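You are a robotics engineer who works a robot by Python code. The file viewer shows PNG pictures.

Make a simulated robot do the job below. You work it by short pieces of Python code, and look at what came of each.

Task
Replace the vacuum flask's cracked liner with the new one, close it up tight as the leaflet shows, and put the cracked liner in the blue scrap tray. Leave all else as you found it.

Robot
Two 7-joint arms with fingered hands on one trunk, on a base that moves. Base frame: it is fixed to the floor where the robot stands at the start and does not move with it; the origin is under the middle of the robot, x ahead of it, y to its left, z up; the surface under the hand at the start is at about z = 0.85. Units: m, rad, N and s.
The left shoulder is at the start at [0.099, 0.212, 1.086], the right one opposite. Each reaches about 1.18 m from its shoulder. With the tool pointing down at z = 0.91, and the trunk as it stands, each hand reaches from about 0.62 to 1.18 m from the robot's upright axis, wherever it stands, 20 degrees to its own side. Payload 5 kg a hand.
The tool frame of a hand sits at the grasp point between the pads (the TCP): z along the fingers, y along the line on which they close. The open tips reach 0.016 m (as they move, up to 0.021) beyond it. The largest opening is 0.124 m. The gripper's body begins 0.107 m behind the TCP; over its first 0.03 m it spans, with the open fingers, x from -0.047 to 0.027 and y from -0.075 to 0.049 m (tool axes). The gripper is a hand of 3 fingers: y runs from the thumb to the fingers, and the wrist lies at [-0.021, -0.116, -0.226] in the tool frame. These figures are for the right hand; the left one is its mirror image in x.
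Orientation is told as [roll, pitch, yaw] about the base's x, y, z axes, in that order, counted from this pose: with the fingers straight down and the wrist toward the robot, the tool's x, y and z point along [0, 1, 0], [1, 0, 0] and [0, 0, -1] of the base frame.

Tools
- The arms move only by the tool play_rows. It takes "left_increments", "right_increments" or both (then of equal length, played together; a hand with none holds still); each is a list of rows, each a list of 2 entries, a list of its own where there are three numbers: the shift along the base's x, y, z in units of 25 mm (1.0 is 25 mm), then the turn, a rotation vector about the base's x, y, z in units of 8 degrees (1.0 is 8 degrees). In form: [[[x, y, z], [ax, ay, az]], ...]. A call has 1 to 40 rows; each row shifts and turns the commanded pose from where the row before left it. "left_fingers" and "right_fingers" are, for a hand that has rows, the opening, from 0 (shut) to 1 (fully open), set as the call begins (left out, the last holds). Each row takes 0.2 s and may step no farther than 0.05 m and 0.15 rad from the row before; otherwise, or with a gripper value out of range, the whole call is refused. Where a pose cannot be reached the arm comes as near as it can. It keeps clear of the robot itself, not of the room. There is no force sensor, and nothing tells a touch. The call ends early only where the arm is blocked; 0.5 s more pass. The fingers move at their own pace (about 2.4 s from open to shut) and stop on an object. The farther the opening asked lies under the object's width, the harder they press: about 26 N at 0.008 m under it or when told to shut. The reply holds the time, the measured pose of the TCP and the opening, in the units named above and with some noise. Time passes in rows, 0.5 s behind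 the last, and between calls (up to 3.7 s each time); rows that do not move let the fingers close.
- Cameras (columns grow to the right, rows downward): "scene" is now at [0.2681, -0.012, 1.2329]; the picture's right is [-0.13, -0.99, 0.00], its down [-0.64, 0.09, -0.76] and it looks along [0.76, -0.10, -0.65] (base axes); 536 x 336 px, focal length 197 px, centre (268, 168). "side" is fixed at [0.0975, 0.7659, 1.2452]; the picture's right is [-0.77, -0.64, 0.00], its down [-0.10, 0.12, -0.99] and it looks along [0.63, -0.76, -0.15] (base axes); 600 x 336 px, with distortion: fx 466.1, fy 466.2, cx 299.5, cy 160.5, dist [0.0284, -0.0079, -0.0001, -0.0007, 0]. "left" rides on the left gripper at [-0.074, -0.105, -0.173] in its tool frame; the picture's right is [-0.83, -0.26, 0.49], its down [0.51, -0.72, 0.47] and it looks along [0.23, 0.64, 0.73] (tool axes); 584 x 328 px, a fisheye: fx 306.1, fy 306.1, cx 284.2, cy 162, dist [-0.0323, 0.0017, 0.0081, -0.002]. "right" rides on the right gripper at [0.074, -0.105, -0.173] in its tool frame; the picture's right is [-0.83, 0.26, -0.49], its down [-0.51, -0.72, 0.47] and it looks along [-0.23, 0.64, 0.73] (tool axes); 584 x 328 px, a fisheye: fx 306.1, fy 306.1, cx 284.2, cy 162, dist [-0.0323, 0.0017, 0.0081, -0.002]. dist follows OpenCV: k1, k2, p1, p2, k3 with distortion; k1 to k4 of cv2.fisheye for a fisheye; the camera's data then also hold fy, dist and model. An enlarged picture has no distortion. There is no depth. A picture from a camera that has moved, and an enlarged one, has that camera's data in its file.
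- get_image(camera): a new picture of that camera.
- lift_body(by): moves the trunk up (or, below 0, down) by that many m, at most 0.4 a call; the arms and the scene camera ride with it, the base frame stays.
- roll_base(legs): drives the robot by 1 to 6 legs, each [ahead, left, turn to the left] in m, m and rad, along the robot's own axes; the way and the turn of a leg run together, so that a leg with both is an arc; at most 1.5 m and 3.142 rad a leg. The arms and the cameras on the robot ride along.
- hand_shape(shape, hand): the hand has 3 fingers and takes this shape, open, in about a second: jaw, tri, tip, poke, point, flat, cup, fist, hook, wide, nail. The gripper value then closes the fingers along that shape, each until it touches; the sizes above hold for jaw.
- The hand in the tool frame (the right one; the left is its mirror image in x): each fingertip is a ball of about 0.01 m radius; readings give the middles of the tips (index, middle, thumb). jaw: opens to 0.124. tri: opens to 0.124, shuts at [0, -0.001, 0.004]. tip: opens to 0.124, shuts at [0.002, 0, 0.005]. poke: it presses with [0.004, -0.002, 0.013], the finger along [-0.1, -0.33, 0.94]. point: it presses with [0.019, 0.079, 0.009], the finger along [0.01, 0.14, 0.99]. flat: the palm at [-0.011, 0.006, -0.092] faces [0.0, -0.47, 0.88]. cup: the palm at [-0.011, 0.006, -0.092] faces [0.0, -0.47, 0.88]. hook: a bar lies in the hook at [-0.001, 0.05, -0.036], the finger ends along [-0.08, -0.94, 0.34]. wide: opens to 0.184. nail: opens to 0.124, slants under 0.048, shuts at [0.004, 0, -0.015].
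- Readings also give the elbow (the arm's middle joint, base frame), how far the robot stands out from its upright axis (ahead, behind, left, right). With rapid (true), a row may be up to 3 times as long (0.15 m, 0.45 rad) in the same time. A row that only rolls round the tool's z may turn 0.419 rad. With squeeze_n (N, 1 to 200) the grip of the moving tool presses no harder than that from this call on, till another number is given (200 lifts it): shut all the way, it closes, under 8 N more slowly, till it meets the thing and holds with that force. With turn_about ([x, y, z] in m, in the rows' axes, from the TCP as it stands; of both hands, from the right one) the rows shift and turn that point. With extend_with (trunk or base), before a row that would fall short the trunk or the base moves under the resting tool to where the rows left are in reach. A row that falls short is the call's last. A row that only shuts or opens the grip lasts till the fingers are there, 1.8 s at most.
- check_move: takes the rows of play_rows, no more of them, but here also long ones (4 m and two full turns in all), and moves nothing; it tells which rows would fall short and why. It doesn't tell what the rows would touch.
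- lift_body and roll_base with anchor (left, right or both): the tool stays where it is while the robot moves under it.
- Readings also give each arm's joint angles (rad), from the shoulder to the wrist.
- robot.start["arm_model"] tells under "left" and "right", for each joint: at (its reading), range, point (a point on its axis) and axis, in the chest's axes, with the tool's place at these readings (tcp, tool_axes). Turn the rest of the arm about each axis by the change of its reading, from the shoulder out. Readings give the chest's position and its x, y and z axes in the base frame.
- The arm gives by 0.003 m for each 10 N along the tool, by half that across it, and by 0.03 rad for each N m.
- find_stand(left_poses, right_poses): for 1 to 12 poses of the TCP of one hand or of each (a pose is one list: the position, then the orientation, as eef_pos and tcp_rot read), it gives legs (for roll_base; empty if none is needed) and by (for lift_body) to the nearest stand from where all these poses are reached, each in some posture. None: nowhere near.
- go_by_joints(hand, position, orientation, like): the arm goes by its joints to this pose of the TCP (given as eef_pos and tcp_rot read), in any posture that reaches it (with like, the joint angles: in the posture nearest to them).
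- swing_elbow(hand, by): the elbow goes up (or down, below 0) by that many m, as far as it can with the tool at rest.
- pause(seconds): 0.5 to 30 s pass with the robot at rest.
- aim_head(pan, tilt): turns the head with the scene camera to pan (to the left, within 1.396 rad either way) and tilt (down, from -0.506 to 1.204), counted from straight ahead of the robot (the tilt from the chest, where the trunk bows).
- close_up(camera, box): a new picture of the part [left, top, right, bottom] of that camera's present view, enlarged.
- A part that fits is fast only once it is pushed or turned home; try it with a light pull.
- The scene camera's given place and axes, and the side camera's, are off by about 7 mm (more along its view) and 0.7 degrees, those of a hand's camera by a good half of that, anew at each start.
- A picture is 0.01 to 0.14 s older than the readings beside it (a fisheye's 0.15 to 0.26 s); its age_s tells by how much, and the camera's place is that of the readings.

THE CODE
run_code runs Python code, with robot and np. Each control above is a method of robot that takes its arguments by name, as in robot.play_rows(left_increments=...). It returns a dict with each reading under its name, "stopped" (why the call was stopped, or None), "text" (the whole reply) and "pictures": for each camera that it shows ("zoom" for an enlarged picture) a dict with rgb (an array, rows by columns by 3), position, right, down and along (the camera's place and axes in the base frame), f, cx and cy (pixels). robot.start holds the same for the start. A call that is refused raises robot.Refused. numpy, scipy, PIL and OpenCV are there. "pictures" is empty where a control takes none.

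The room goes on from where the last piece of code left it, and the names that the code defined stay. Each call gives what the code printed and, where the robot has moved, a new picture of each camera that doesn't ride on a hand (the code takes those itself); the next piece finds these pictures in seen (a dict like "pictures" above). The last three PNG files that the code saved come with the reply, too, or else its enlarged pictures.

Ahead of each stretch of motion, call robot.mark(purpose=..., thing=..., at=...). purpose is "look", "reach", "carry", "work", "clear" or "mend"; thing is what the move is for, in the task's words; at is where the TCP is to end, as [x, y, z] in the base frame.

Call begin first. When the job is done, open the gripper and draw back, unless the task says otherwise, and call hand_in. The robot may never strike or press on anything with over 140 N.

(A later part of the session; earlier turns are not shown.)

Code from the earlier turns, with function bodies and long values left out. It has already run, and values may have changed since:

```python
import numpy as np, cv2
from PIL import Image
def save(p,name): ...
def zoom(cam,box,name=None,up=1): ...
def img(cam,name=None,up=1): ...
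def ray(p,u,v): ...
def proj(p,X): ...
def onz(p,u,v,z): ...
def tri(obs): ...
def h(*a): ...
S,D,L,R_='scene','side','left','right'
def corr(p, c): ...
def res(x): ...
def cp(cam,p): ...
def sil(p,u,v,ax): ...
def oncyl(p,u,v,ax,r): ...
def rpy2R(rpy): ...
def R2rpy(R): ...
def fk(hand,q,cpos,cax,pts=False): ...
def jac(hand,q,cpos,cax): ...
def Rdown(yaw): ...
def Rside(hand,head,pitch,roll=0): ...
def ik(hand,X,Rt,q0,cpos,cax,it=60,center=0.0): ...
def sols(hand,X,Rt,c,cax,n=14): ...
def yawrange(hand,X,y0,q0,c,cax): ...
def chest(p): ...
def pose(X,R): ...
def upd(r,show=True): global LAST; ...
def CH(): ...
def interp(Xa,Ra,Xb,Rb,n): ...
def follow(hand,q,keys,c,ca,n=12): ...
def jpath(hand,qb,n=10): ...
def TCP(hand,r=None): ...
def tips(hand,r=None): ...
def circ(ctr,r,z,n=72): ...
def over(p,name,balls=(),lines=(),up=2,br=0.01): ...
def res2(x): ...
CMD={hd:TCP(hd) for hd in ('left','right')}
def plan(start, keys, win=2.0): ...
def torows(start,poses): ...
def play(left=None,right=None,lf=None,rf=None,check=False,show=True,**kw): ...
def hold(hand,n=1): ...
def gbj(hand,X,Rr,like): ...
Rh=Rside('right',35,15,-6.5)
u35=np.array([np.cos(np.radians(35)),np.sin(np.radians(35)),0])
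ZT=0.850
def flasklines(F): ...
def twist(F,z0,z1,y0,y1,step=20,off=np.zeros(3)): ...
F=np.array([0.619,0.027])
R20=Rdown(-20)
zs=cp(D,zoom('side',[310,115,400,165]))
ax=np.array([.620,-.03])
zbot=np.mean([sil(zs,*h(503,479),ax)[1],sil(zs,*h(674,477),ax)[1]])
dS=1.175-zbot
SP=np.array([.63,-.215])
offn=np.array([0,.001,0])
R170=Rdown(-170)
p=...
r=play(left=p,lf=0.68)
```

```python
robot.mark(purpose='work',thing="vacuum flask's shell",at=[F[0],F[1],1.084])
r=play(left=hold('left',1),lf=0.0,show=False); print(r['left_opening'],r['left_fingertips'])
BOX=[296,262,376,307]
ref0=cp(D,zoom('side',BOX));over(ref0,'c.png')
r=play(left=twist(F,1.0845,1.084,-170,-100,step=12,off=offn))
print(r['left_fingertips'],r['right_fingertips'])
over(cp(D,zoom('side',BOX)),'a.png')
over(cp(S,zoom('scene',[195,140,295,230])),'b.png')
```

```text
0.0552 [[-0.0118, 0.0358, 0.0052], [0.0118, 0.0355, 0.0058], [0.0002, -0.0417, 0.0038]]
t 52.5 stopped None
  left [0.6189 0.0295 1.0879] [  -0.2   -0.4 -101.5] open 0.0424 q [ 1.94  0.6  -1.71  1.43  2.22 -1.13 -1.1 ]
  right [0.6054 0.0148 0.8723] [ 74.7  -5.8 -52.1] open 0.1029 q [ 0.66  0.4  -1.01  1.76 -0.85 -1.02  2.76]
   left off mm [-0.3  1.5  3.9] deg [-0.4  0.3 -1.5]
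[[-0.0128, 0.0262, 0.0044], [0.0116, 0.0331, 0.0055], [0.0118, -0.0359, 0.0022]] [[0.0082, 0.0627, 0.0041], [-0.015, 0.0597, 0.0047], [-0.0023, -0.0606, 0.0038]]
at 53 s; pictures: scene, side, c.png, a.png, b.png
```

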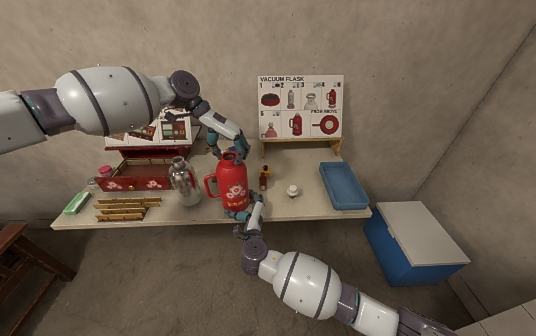

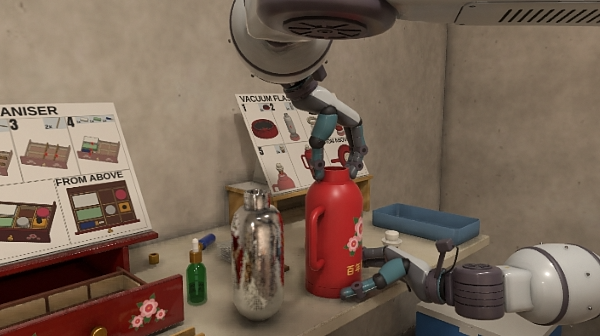

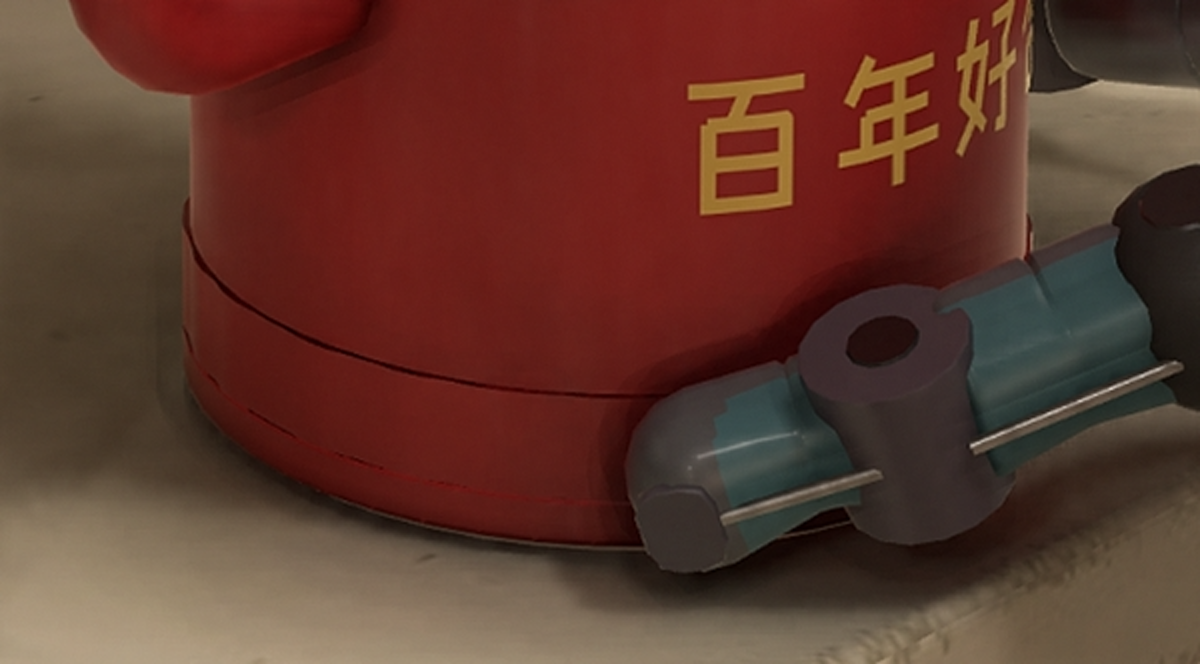

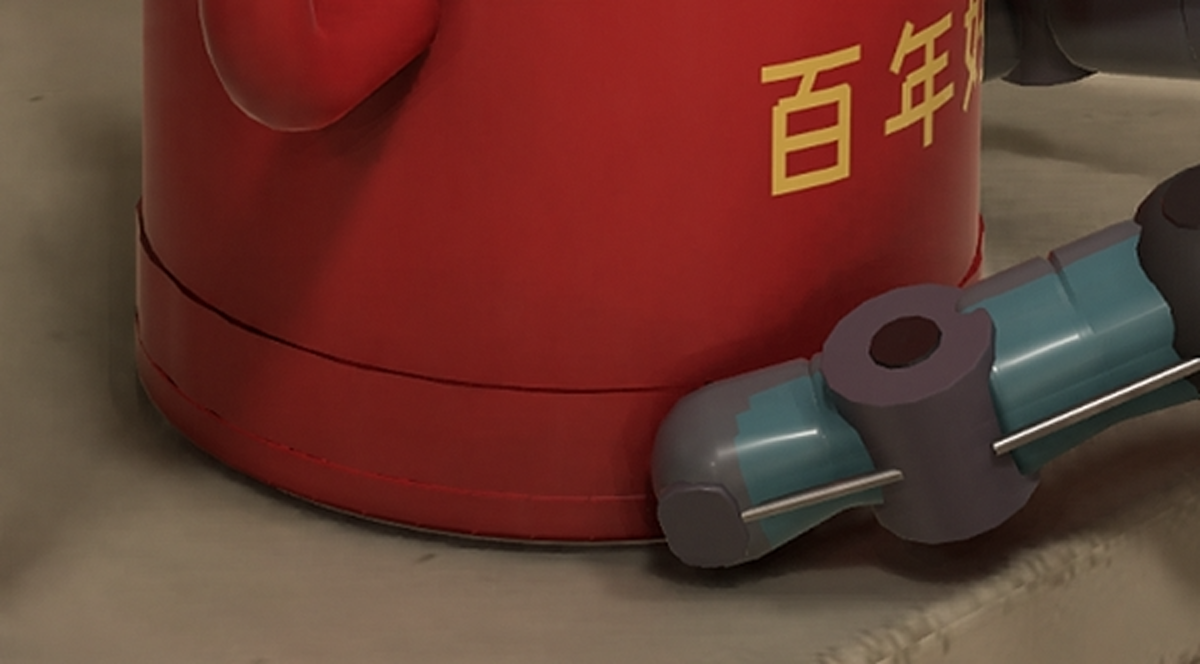

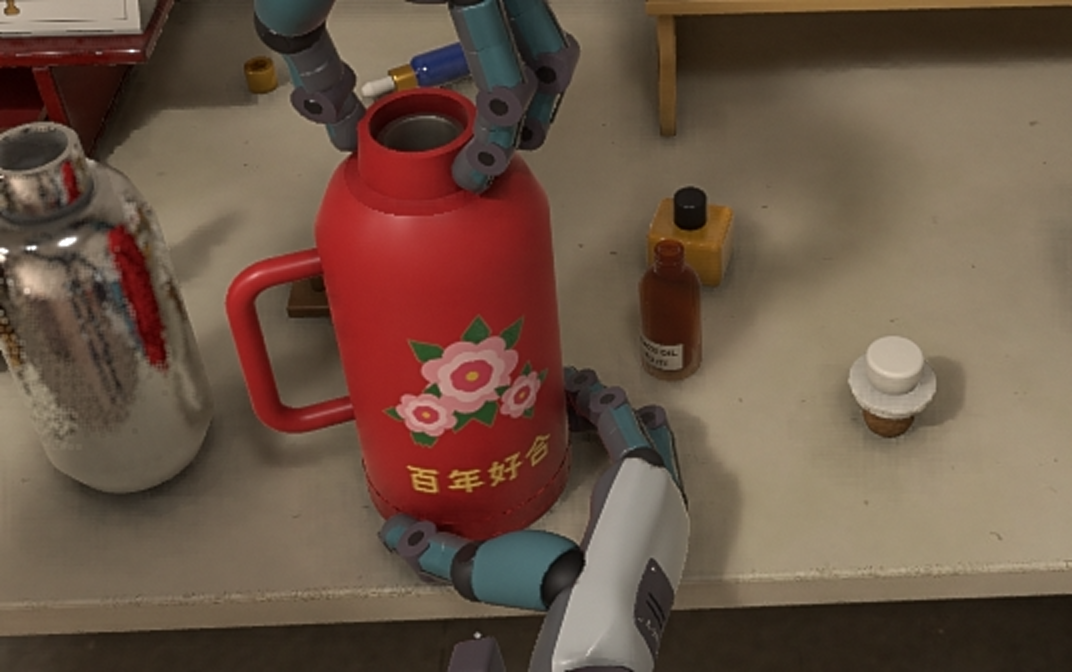

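```python
def redmask(rgb):
    a=rgb.astype(float); return (a[...,0]-a[...,1])/(a[...,0]+a[...,1]+20)
from scipy.ndimage import map_coordinates
def fitaxis(views,c0,r,zs,verbose=True):
    # silhouette edges of a red upright cylinder, searched across the predicted outline
    c=np.array(c0,float)
    for it in range(3):
        A=[];b=[];log=[]
        for p,sides,zz in views:
            M=redmask(p['rgb']); d=c-p['position'][:2]; Ld=np.linalg.norm(d); d/=Ld; n=np.array([-d[1],d[0]])
            for sg in sides:
                al=np.arcsin(r/Ld); nn=sg*n*np.cos(al)-d*np.sin(al); es=[]
                for z in zz:
                    t=np.linspace(-.009,.009,145); X=np.c_[c+np.outer(r+t,nn),np.full(len(t),z)]
                    uv=proj(p,X)-.5; v=map_coordinates(M,[uv[:,1],uv[:,0]],order=1,mode='nearest')
                    hi,lo=np.median(v[:25]),np.median(v[-25:])
                    if hi-lo>.15:
                        k=np.where(v>(hi+lo)/2)[0].max(); es.append(t[k]+.00006)
                if es: A.append(nn);b.append(np.median(es));log.append(round(np.median(es)*1000,1))
        A=np.array(A);b=np.array(b);dc=np.linalg.lstsq(A,b,rcond=None)[0];c=c+dc
    if verbose:print('axis',c,'edge residuals mm',log)
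    return c
def unwrap(p,ctr,r,z0,z1,a0,a1,W=1200,H=200):
    a=np.radians(np.linspace(a0,a1,W));z=np.linspace(z1,z0,H);A,Z=np.meshgrid(a,z)
    uv=proj(p,np.c_[ctr[0]+r*np.cos(A.ravel()),ctr[1]+r*np.sin(A.ravel()),Z.ravel()])-.5
    return np.stack([map_coordinates(p['rgb'][...,k].astype(float),[uv[:,1],uv[:,0]],order=1).reshape(H,W) for k in range(3)],2)
ref1=cp(D,zoom('side',BOX))
def views_now():
    return [(cp(D,zoom('side',[270,190,410,268])),(1,-1),np.linspace(.97,1.02,8)),(cp(S,zoom('scene',[185,150,285,225])),(1,-1),np.linspace(.95,1.0,8))]
F1=fitaxis(views_now(),[.622,.032],.057,None)
U=[unwrap(p,c_,.058,.85,.905,65,165,H=260) for p,c_ in ((ref0,np.array([.6185,.027])),(ref1,F1))]
im=np.concatenate(U,0);from scipy.ndimage import gaussian_filter
g=im[...,0];g=(g-gaussian_filter(g,(3,25)))*8+128
Image.fromarray(np.clip(im*1.6,0,255).astype(np.uint8)).save('a.png');Image.fromarray(np.clip(g,0,255).astype(np.uint8)).save('b.png')
```

```text
axis [0.6264 0.0292] edge residuals mm [np.float64(-1.7), np.float64(-1.5), np.float64(-0.2), np.float64(-0.4)]
at 53 s; pictures: a.png, b.png
```

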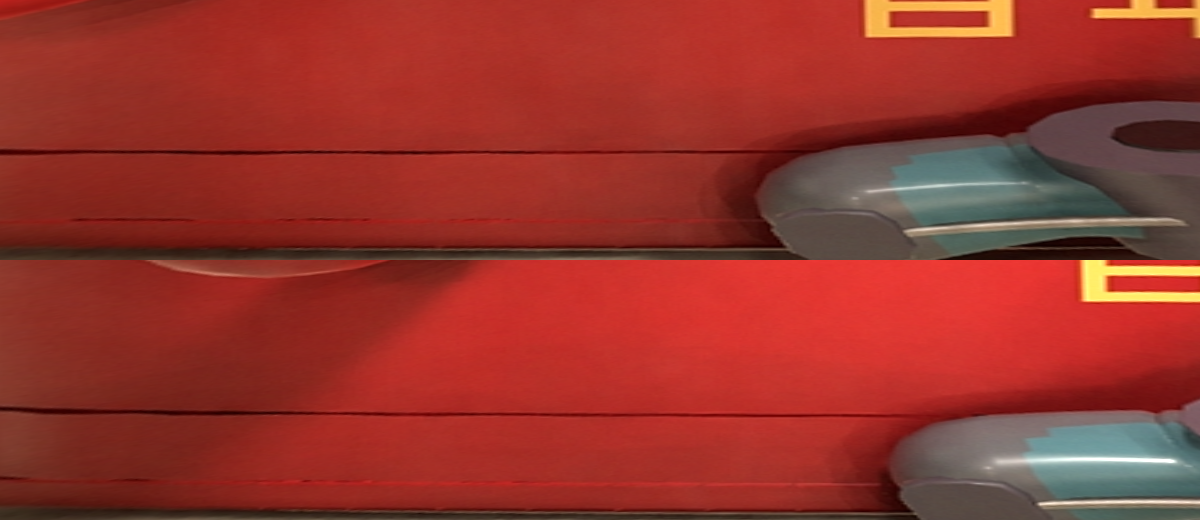

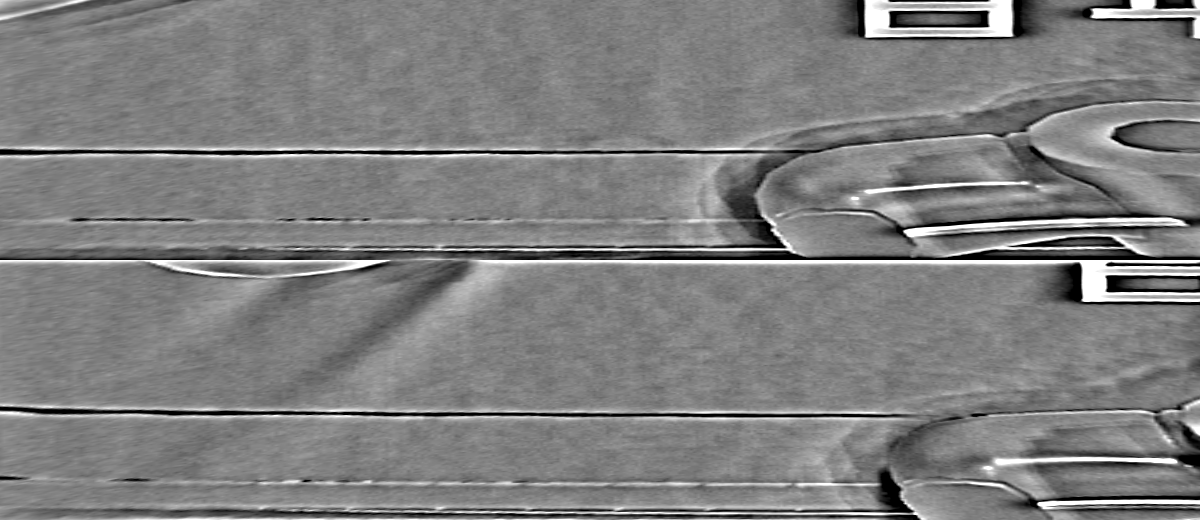

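```python
zoom('side',[240,110,290,145],'a.png',2)
zoom('scene',[255,85,287,110],'b.png',2)
zoom('side',[290,135,390,191],'c.png',2)
```

```text
at 53 s; pictures: a.png, b.png, c.png
```

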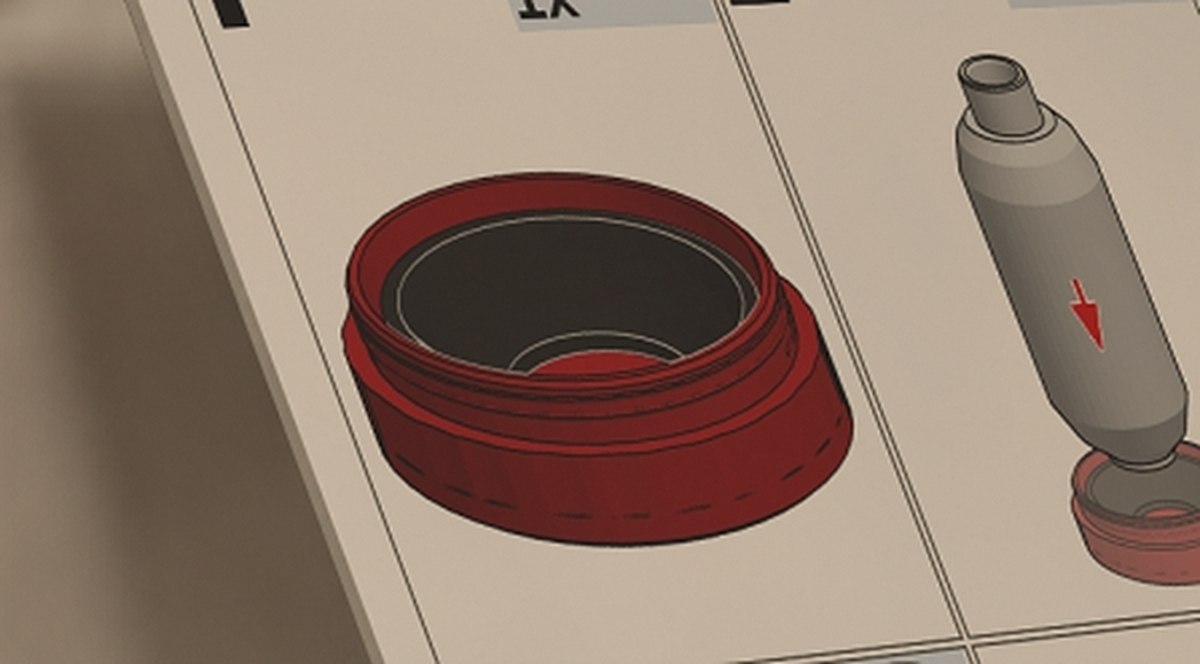

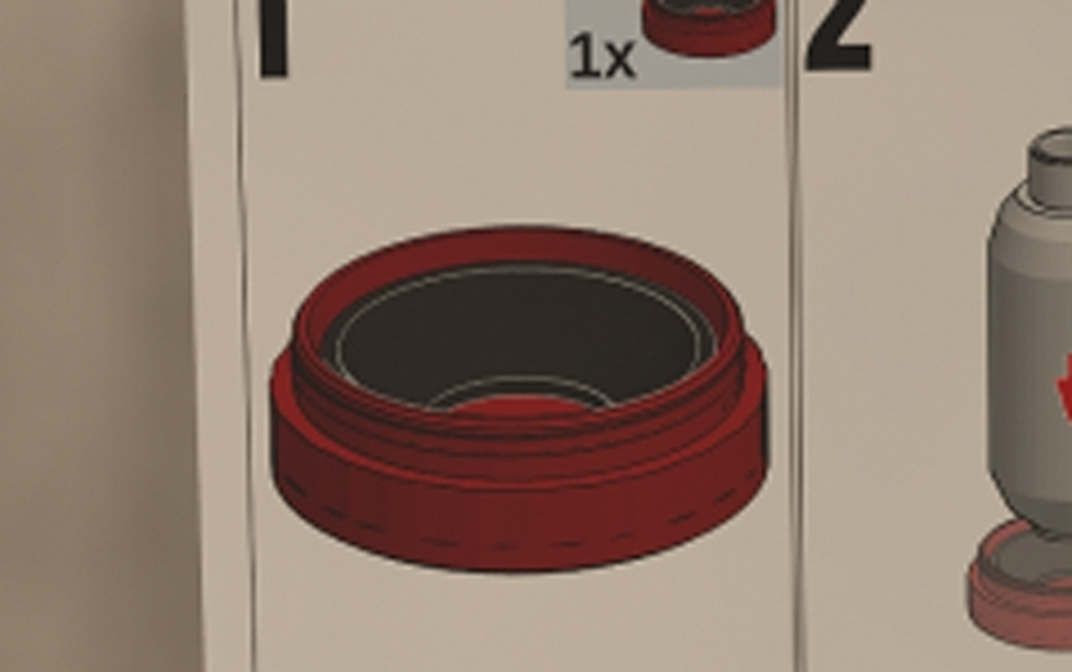

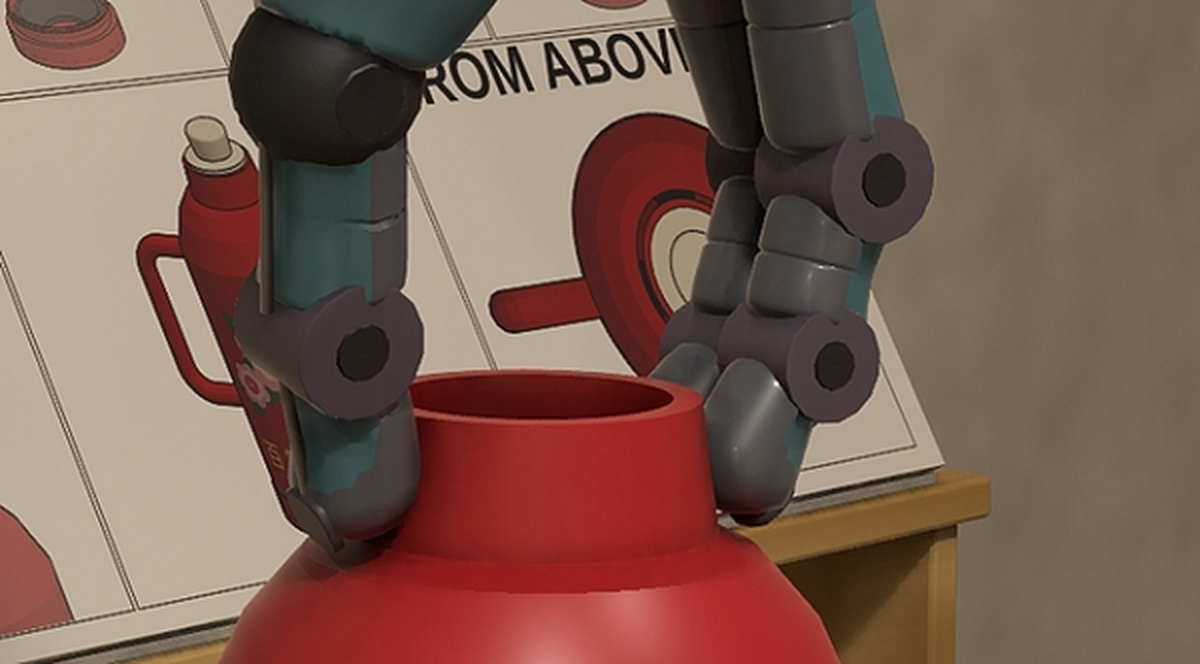

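```python
robot.mark(purpose='mend',thing="vacuum flask's shell",at=[.624,.029,1.036])
r=play(left=hold('left',1),right=hold('right',1),lf=1.0,rf=1.0)
print(r['left_fingertips'],r['right_fingertips'])
V=views_now()
F1=fitaxis(V,[.625,.029],.0565,None)
over(V[0][0],'a.png',lines=[circ(F1,.057,1.0),circ(F1,.057,1.038)])
over(cp(S,zoom('scene',[185,135,295,225])),'b.png',lines=flasklines(F1)[:2]+flasklines(F1)[3:])
over(cp(R_,img('right')),'c.png',lines=flasklines(F1)[:2]+[circ(F1,.057,1.038),circ(F1,.057,.95)])
```

```text
t 57.7 stopped None
  left [0.6193 0.0287 1.0835] [  -0.2    0.  -100. ] open 0.1189 q [ 1.94  0.61 -1.72  1.44  2.2  -1.11 -1.08]
  right [0.6064 0.0171 0.8736] [ 74.8  -6.2 -53.1] open 0.1171 q [ 0.66  0.39 -1.01  1.75 -0.87 -1.04  2.76]
   left off mm [ 0.1  0.7 -0.5] deg [0.  0.2 0. ]
   right off mm [ 0.2 -1.3  1.1] deg [0.  0.1 0.2]
[[-0.0127, 0.0708, 0.004], [0.0124, 0.0713, 0.0059], [-0.0001, -0.0714, 0.0021]] [[0.0081, 0.0705, 0.0034], [-0.0157, 0.0721, 0.0051], [0.0002, -0.0726, 0.0014]]
axis [0.6267 0.0298] edge residuals mm [np.float64(-1.1), np.float64(-1.1), np.float64(0.2), np.float64(0.1)]
at 59 s; pictures: scene, side, a.png, b.png, c.png
```

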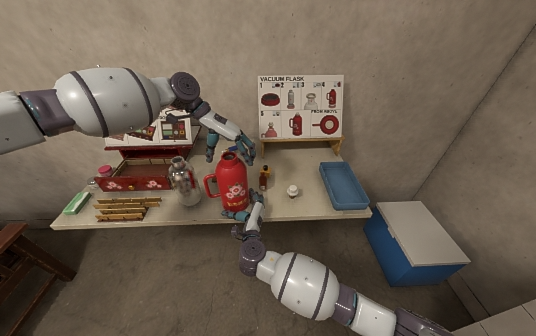

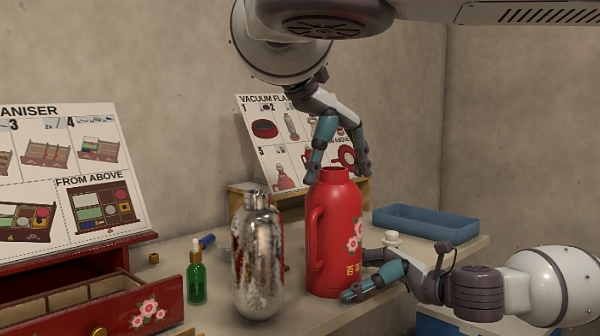

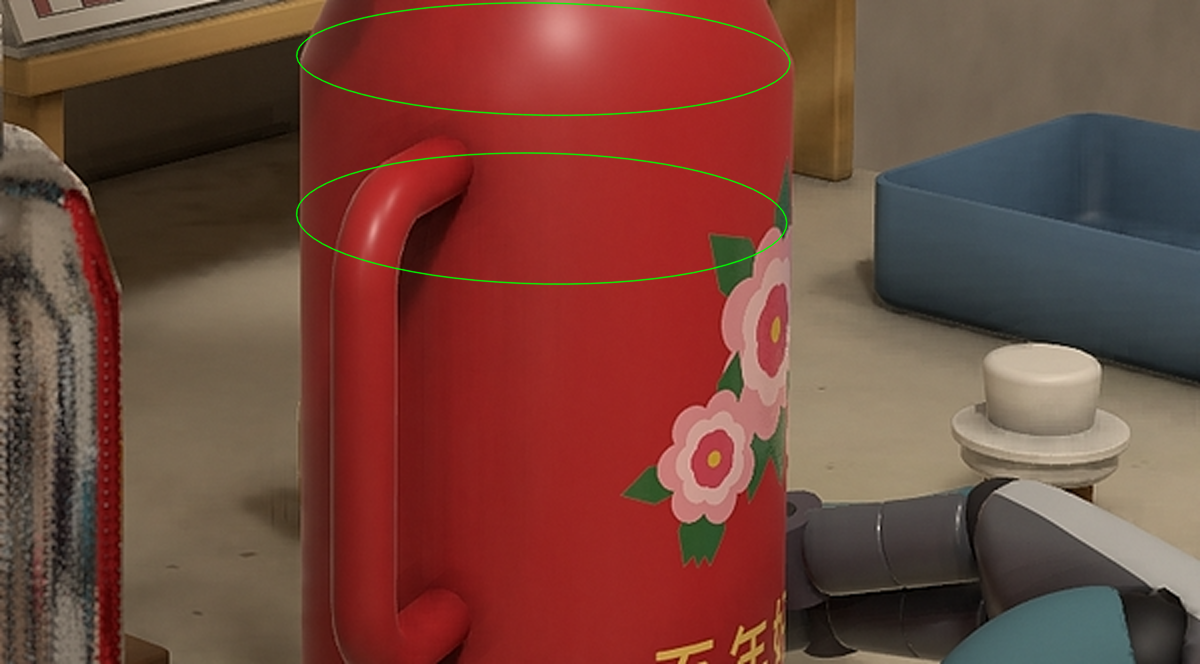

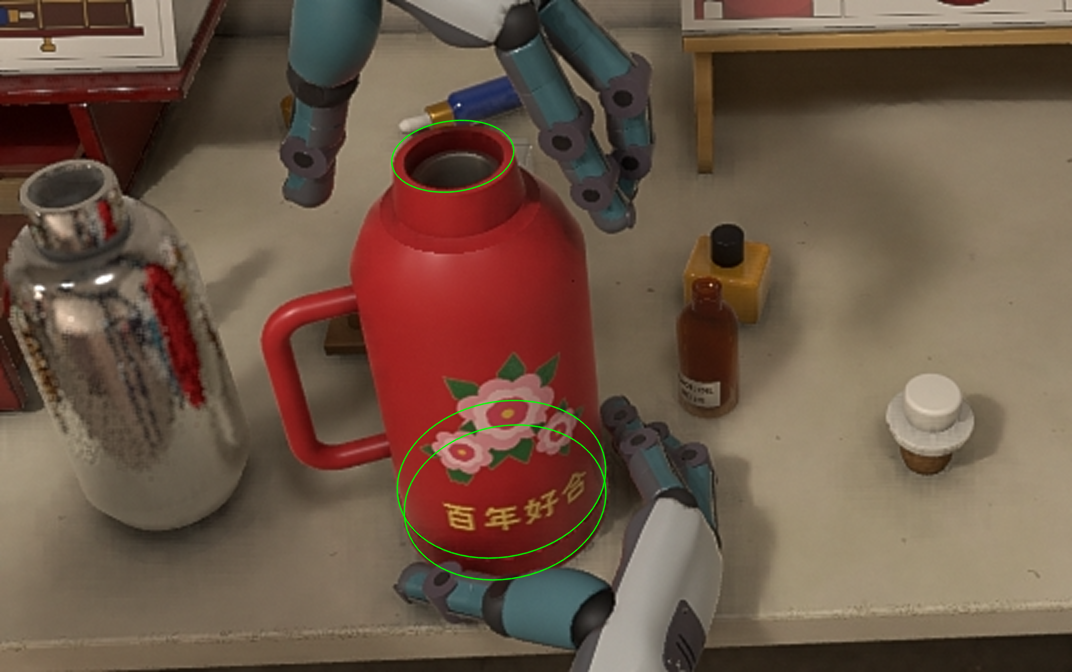

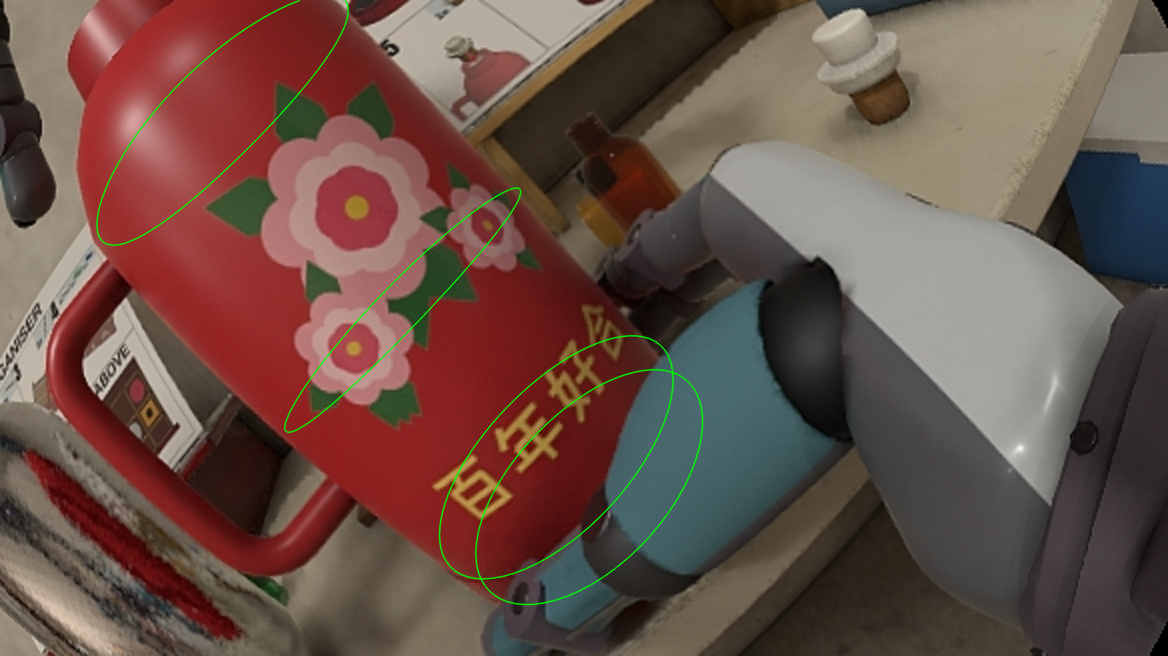

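```python
F=np.array([.6255,.030])
XH=np.r_[F,0.872]-0.007*u35+np.array([0,.001,0])
R100=Rdown(-100)
robot.mark(purpose='mend',thing="vacuum flask's shell",at=[F[0],F[1],1.034])
pL=plan(CMD['left'],[(np.r_[F,1.07],R100,.012),(np.r_[F,1.034],R100,.012)],win=1)
pR=plan(CMD['right'],[(XH,Rh,.006)],win=1)
play(left=pL+twist(F,1.034,1.036,-100,115),check=True)
r=play(left=pL,right=pR)
print(r['left_fingertips'],r['right_fingertips'])
over(cp(D,zoom('side',[270,150,410,228])),'a.png')
over(cp(D,zoom('side',BOX)),'b.png')
over(cp(S,zoom('scene',[185,135,295,225])),'c.png')
```

```text
18 rows: every row is in reach
left fingertips at the last pose, as now bent (base frame): [[0.606, 0.099, 1.032], [0.584, 0.089, 1.031], [0.656, -0.035, 1.034]]
t 60.7 stopped None
  left [0.6266 0.0301 1.0354] [ -0.2  -0.1 -99.9] open 0.1189 q [ 1.87  0.59 -1.73  1.41  2.18 -1.08 -1.12]
  right [0.6208 0.028  0.8737] [ 74.8  -6.2 -53.1] open 0.1159 q [ 0.67  0.36 -1.    1.71 -0.87 -1.03  2.76]
   left off mm [1.1 0.1 1.4] deg [-0.1  0.2  0.1]
   right off mm [1.  1.  1.7] deg [-0.   0.1  0.2]
[[-0.0127, 0.0708, 0.004], [0.0124, 0.0713, 0.0059], [-0.0001, -0.0714, 0.0021]] [[0.0092, 0.072, 0.0047], [-0.0157, 0.0721, 0.0051], [0.0002, -0.0726, 0.0014]]
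at 62 s; pictures: scene, side, a.png, b.png, c.png
```

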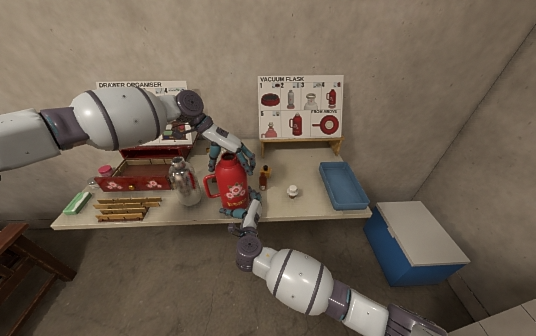

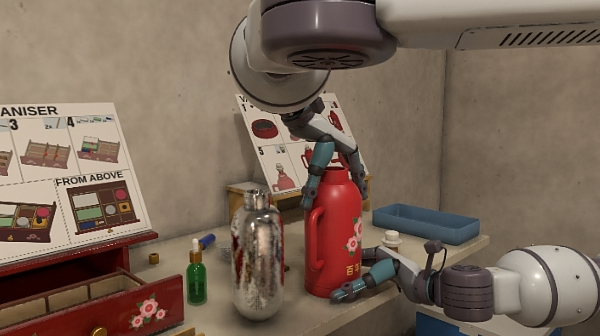

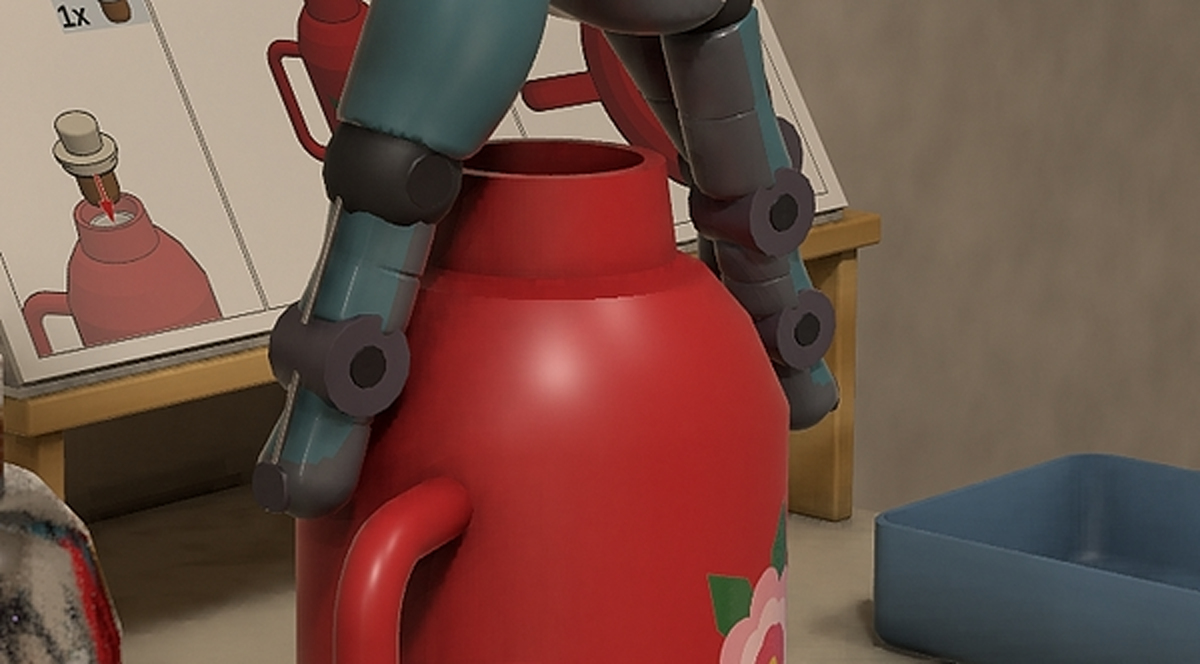

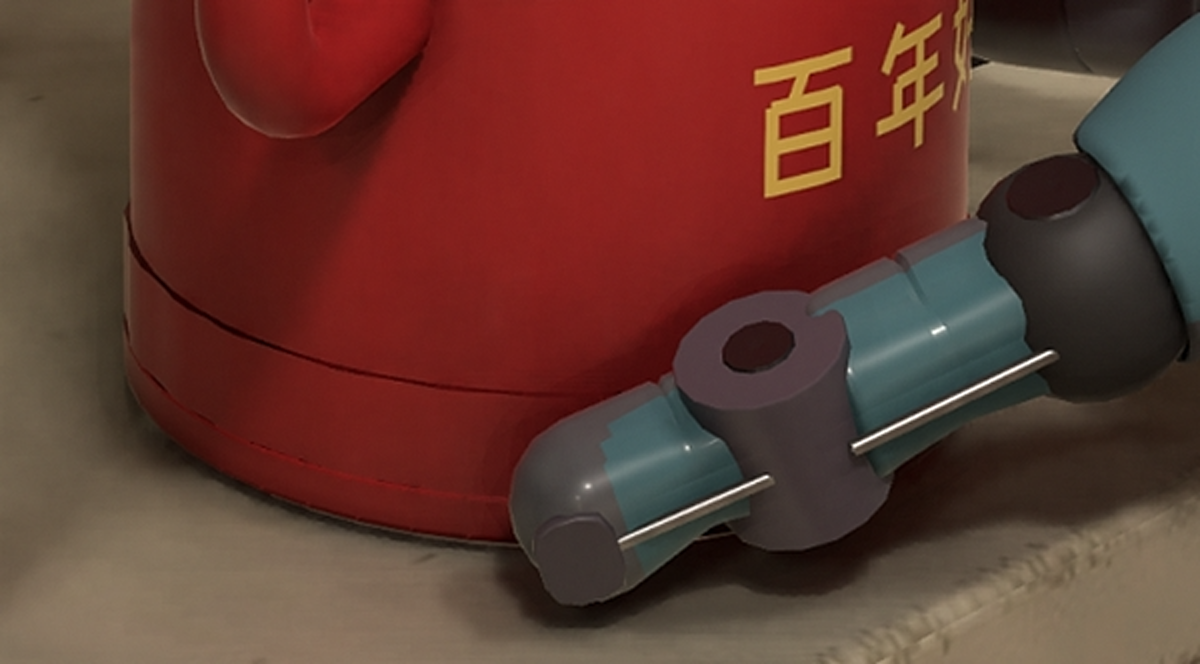

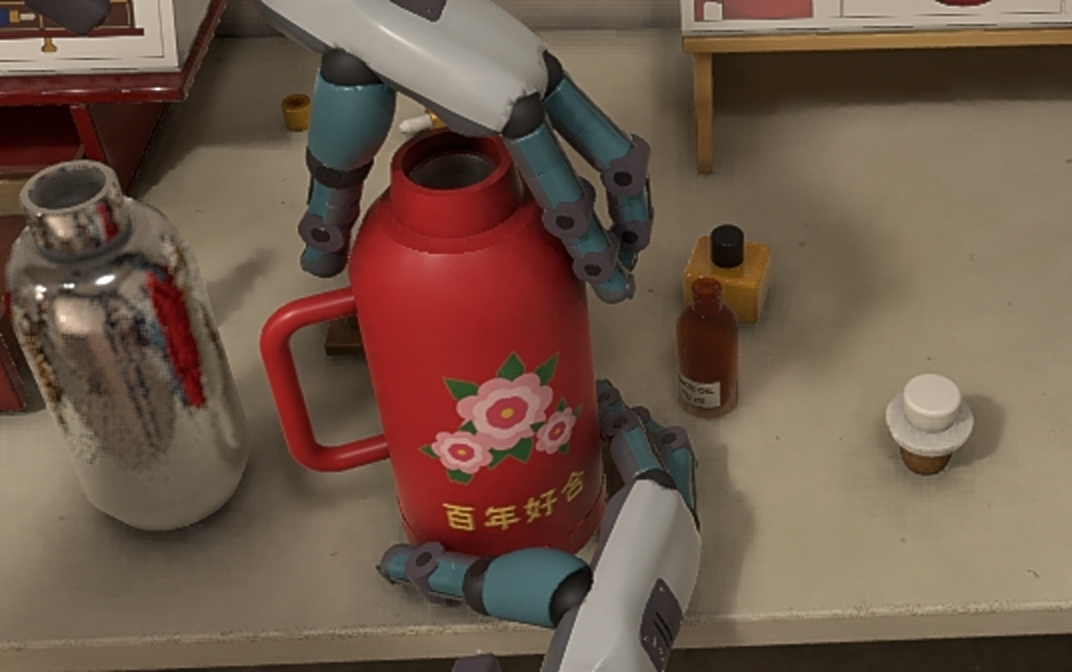

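```python
robot.mark(purpose='work',thing="vacuum flask's shell",at=[F[0],F[1],1.031])
r=play(left=[(np.r_[F,1.033],R100)]*4,right=[(CMD['right'][0]-[0,0,.001],Rh)]*4,lf=0.0,rf=0.0,squeeze_n=200)
print(r['left_fingertips'],r['right_fingertips'])
ref0=cp(D,zoom('side',BOX));over(ref0,'c.png')
r=play(left=twist(F,1.032,1.030,-100,-55,step=9))
print(r['left_fingertips'],r['right_fingertips'])
ref1=cp(D,zoom('side',BOX));over(ref1,'a.png')
over(cp(S,zoom('scene',[185,135,295,225])),'b.png')
```

```text
t 63.3 stopped None
  left [0.6249 0.0308 1.0334] [  -0.2    0.1 -100. ] open 0.1073 q [ 1.87  0.59 -1.73  1.41  2.18 -1.08 -1.12]
  right [0.6192 0.0276 0.8727] [ 74.8  -6.  -53.1] open 0.1099 q [ 0.67  0.36 -1.    1.71 -0.87 -1.03  2.76]
   left off mm [-0.6  0.8  0.4] deg [0.2 0.2 0. ]
   right off mm [-0.6  0.6  1.7] deg [0.2 0.3 0.2]
[[-0.0134, 0.0607, 0.0044], [0.012, 0.0615, 0.0056], [-0.0001, -0.0656, 0.0036]] [[0.0082, 0.0658, 0.0051], [-0.0156, 0.0619, 0.0044], [0.0011, -0.0655, 0.0033]]
t 64.9 stopped None
  left [0.625  0.0294 1.0326] [  0.1  -0.2 -56.4] open 0.1051 q [ 2.11  0.65 -2.06  1.7   1.74 -0.56 -0.02]
  right [0.6188 0.0275 0.8724] [ 74.5  -5.6 -51.6] open 0.1092 q [ 0.68  0.38 -1.    1.72 -0.84 -1.    2.75]
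   left off mm [-0.5 -0.6  2.6] deg [-0.1 -0.2 -1.4]
[[-0.0131, 0.0606, 0.006], [0.0129, 0.06, 0.0056], [0.0, -0.0653, 0.0039]] [[0.0082, 0.0658, 0.0051], [-0.015, 0.0629, 0.0052], [0.0002, -0.065, 0.0041]]
at 65 s; pictures: scene, side, c.png, a.png, b.png
```

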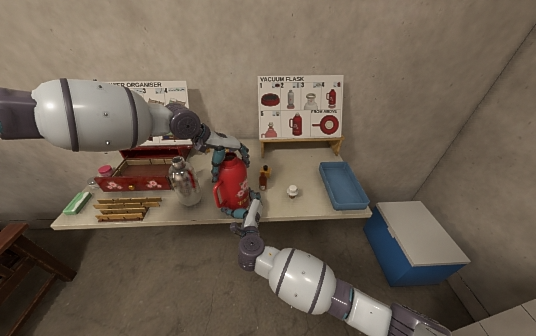

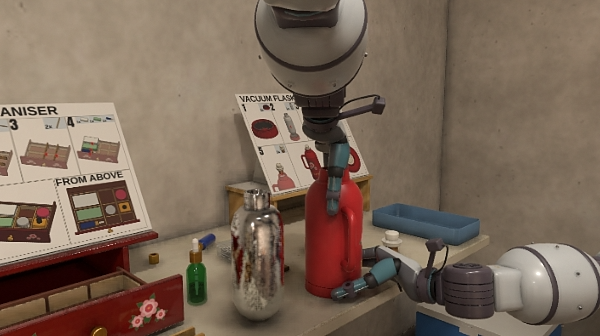

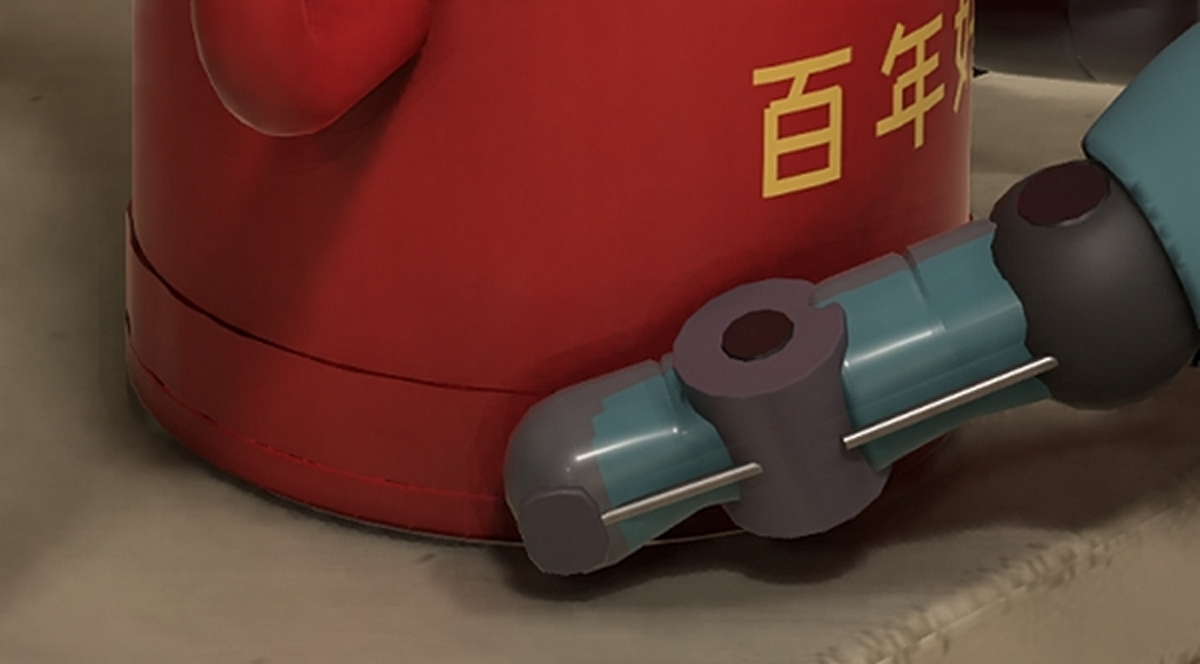

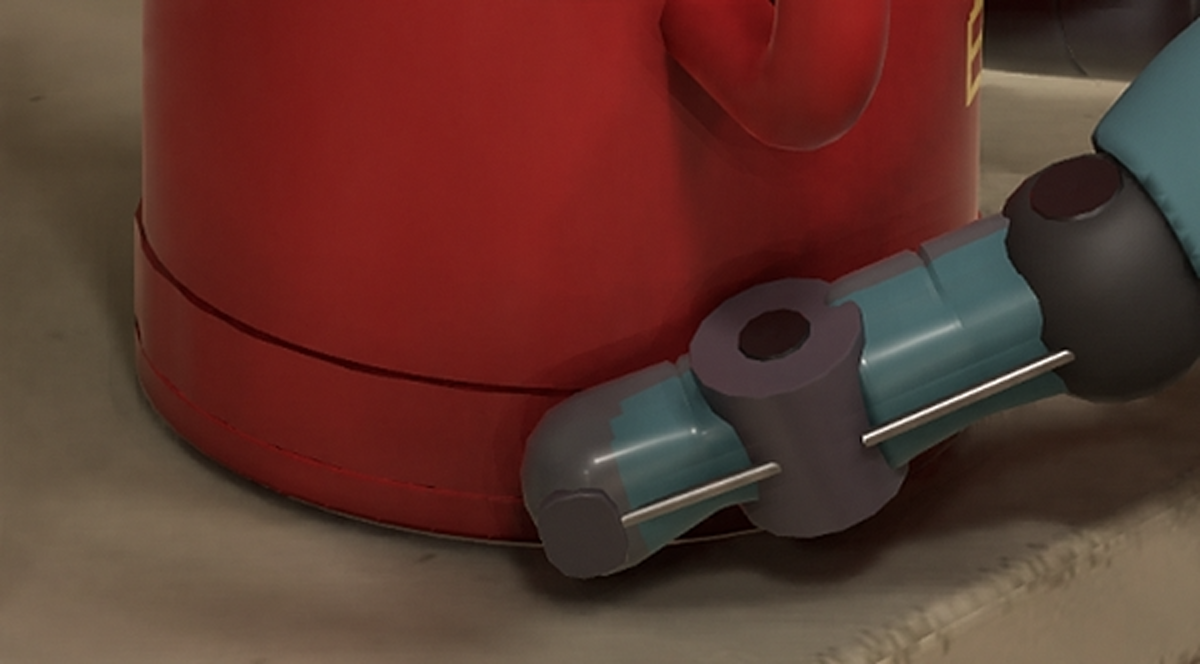

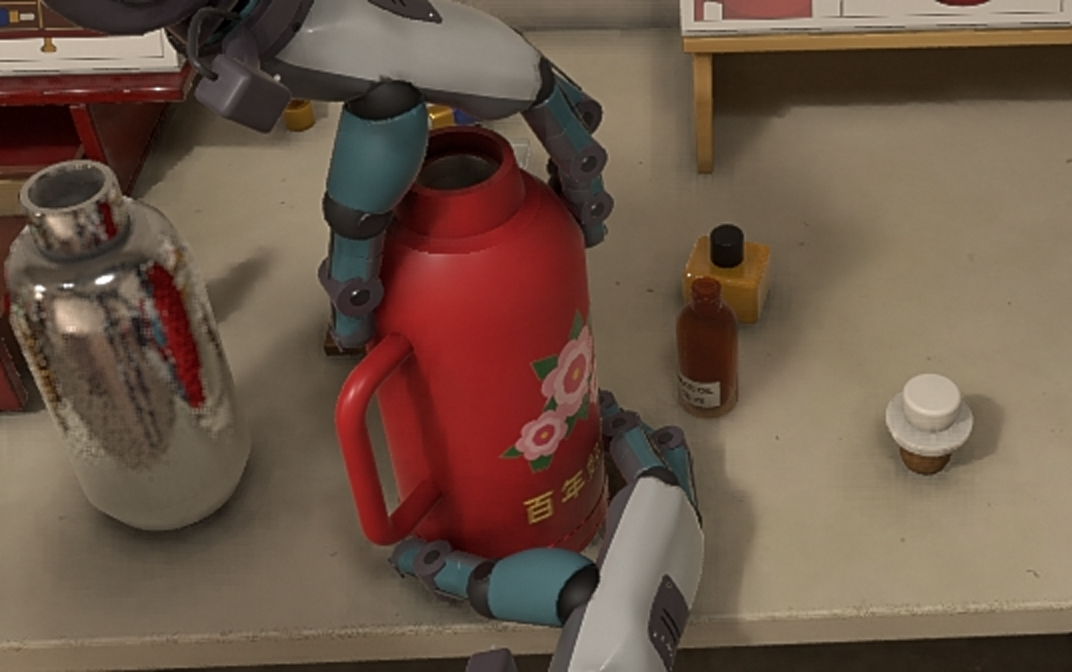

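```python
def seam(p,ctr,a0=85,a1=120,z0=.864,z1=.895,r=.057):
    U=unwrap(p,ctr,r,z0,z1,a0,a1,W=60,H=int((z1-z0)*1e4))[...,0]
    prof=U.mean(1)[::-1]; return np.linspace(z0,z1,len(prof)),prof
def seamw(p,ctr):
    U=unwrap(p,ctr,.057,.867,.878,85,120,W=80,H=110)[...,0]
    base=(U[:15].mean(0)+U[-15:].mean(0))/2
    return float(np.mean(np.sum(1-U/base,0))*0.1)
print('seam darkness mm',seamw(ref0,F),seamw(ref1,F))
U=[unwrap(p,c_,.058,.85,.885,70,130,H=260) for p,c_ in ((ref0,F),(ref1,F-[.001,0.0005]))]
im=np.concatenate(U,0);g=im[...,0];g=(g-gaussian_filter(g,(3,25)))*8+128
Image.fromarray(np.clip(im*1.6,0,255).astype(np.uint8)).save('a.png');Image.fromarray(np.clip(g,0,255).astype(np.uint8)).save('b.png')
```

```text
seam darkness mm 0.2647123406118001 0.5908170312617046
at 65 s; pictures: a.png, b.png
```

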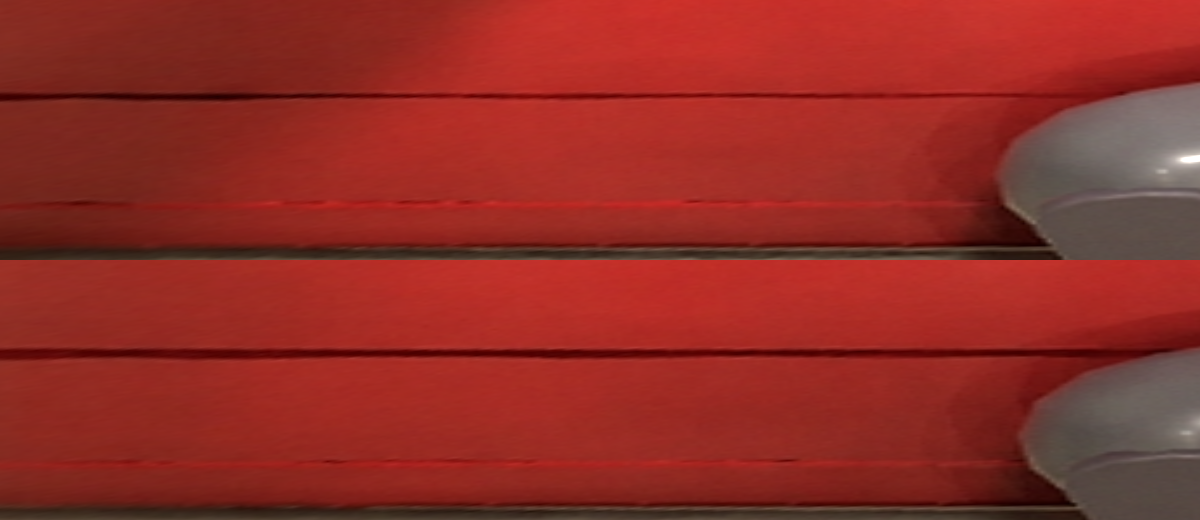

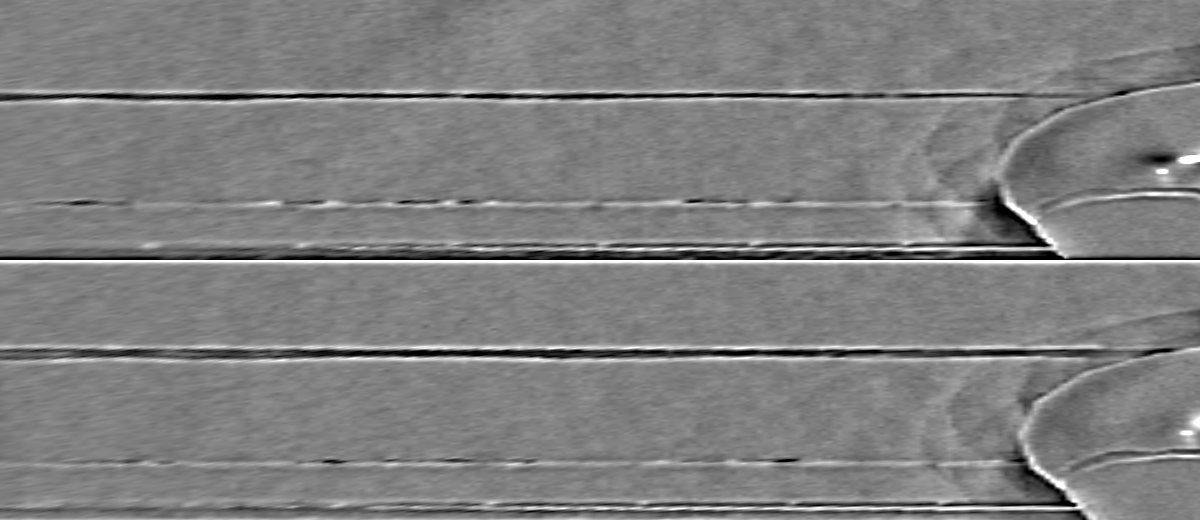

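```python
robot.mark(purpose='clear',thing="vacuum flask's base",at=(XH-0.115*u35+[0,0,.02]).tolist())
r=play(right=hold('right',1),rf=1.0,show=False)
XW=XH-0.115*u35+[0,0,.02]
r=play(right=plan(CMD['right'],[(XH-0.04*u35+[0,0,.003],Rh,.02),(XW,Rh,.03)]))
g0=cp(D,zoom('side',BOX));over(g0,'c.png')
robot.mark(purpose='work',thing="vacuum flask's shell",at=[F[0],F[1],1.032])
r=play(left=twist(F,1.030,1.0322,-55,115,step=18))
print(r['left_fingertips'])
g1=cp(D,zoom('side',BOX));over(g1,'a.png')
over(cp(S,zoom('scene',[185,135,295,225])),'b.png')
print(seamw(g0,F),seamw(g1,F))
```

```text
t 71.9 stopped None
  left [0.6257 0.0299 1.0326] [  0.2  -0.3 -54.9] open 0.1058 q [ 2.12  0.65 -2.08  1.71  1.7  -0.55  0.04]
  right [ 0.5265 -0.0368  0.8917] [ 74.8  -6.4 -53.2] open 0.1149 q [ 0.53  0.55 -1.    1.99 -0.89 -1.1   2.75]
   right off mm [ 0.9  2.2 -0.3] deg [-0.1  0.1  0.1]
t 74.6 stopped None
  left [0.626  0.0303 1.0347] [ -0.4  -0.2 115. ] open 0.1074 q [ 2.03  0.18 -2.    1.26  1.76 -1.89  3.01]
  right [ 0.5268 -0.0368  0.8913] [ 74.8  -6.2 -53.2] open 0.1149 q [ 0.53  0.55 -1.    1.98 -0.89 -1.1   2.75]
   left off mm [0.5 0.3 2.5] deg [ 0.3 -0.3 -0. ]
[[-0.0119, 0.0597, 0.0052], [0.0122, 0.0609, 0.0051], [0.0015, -0.0647, 0.0042]]
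0.6616126152474471 1.7045617033976055
at 75 s; pictures: scene, side, c.png, a.png, b.png
```

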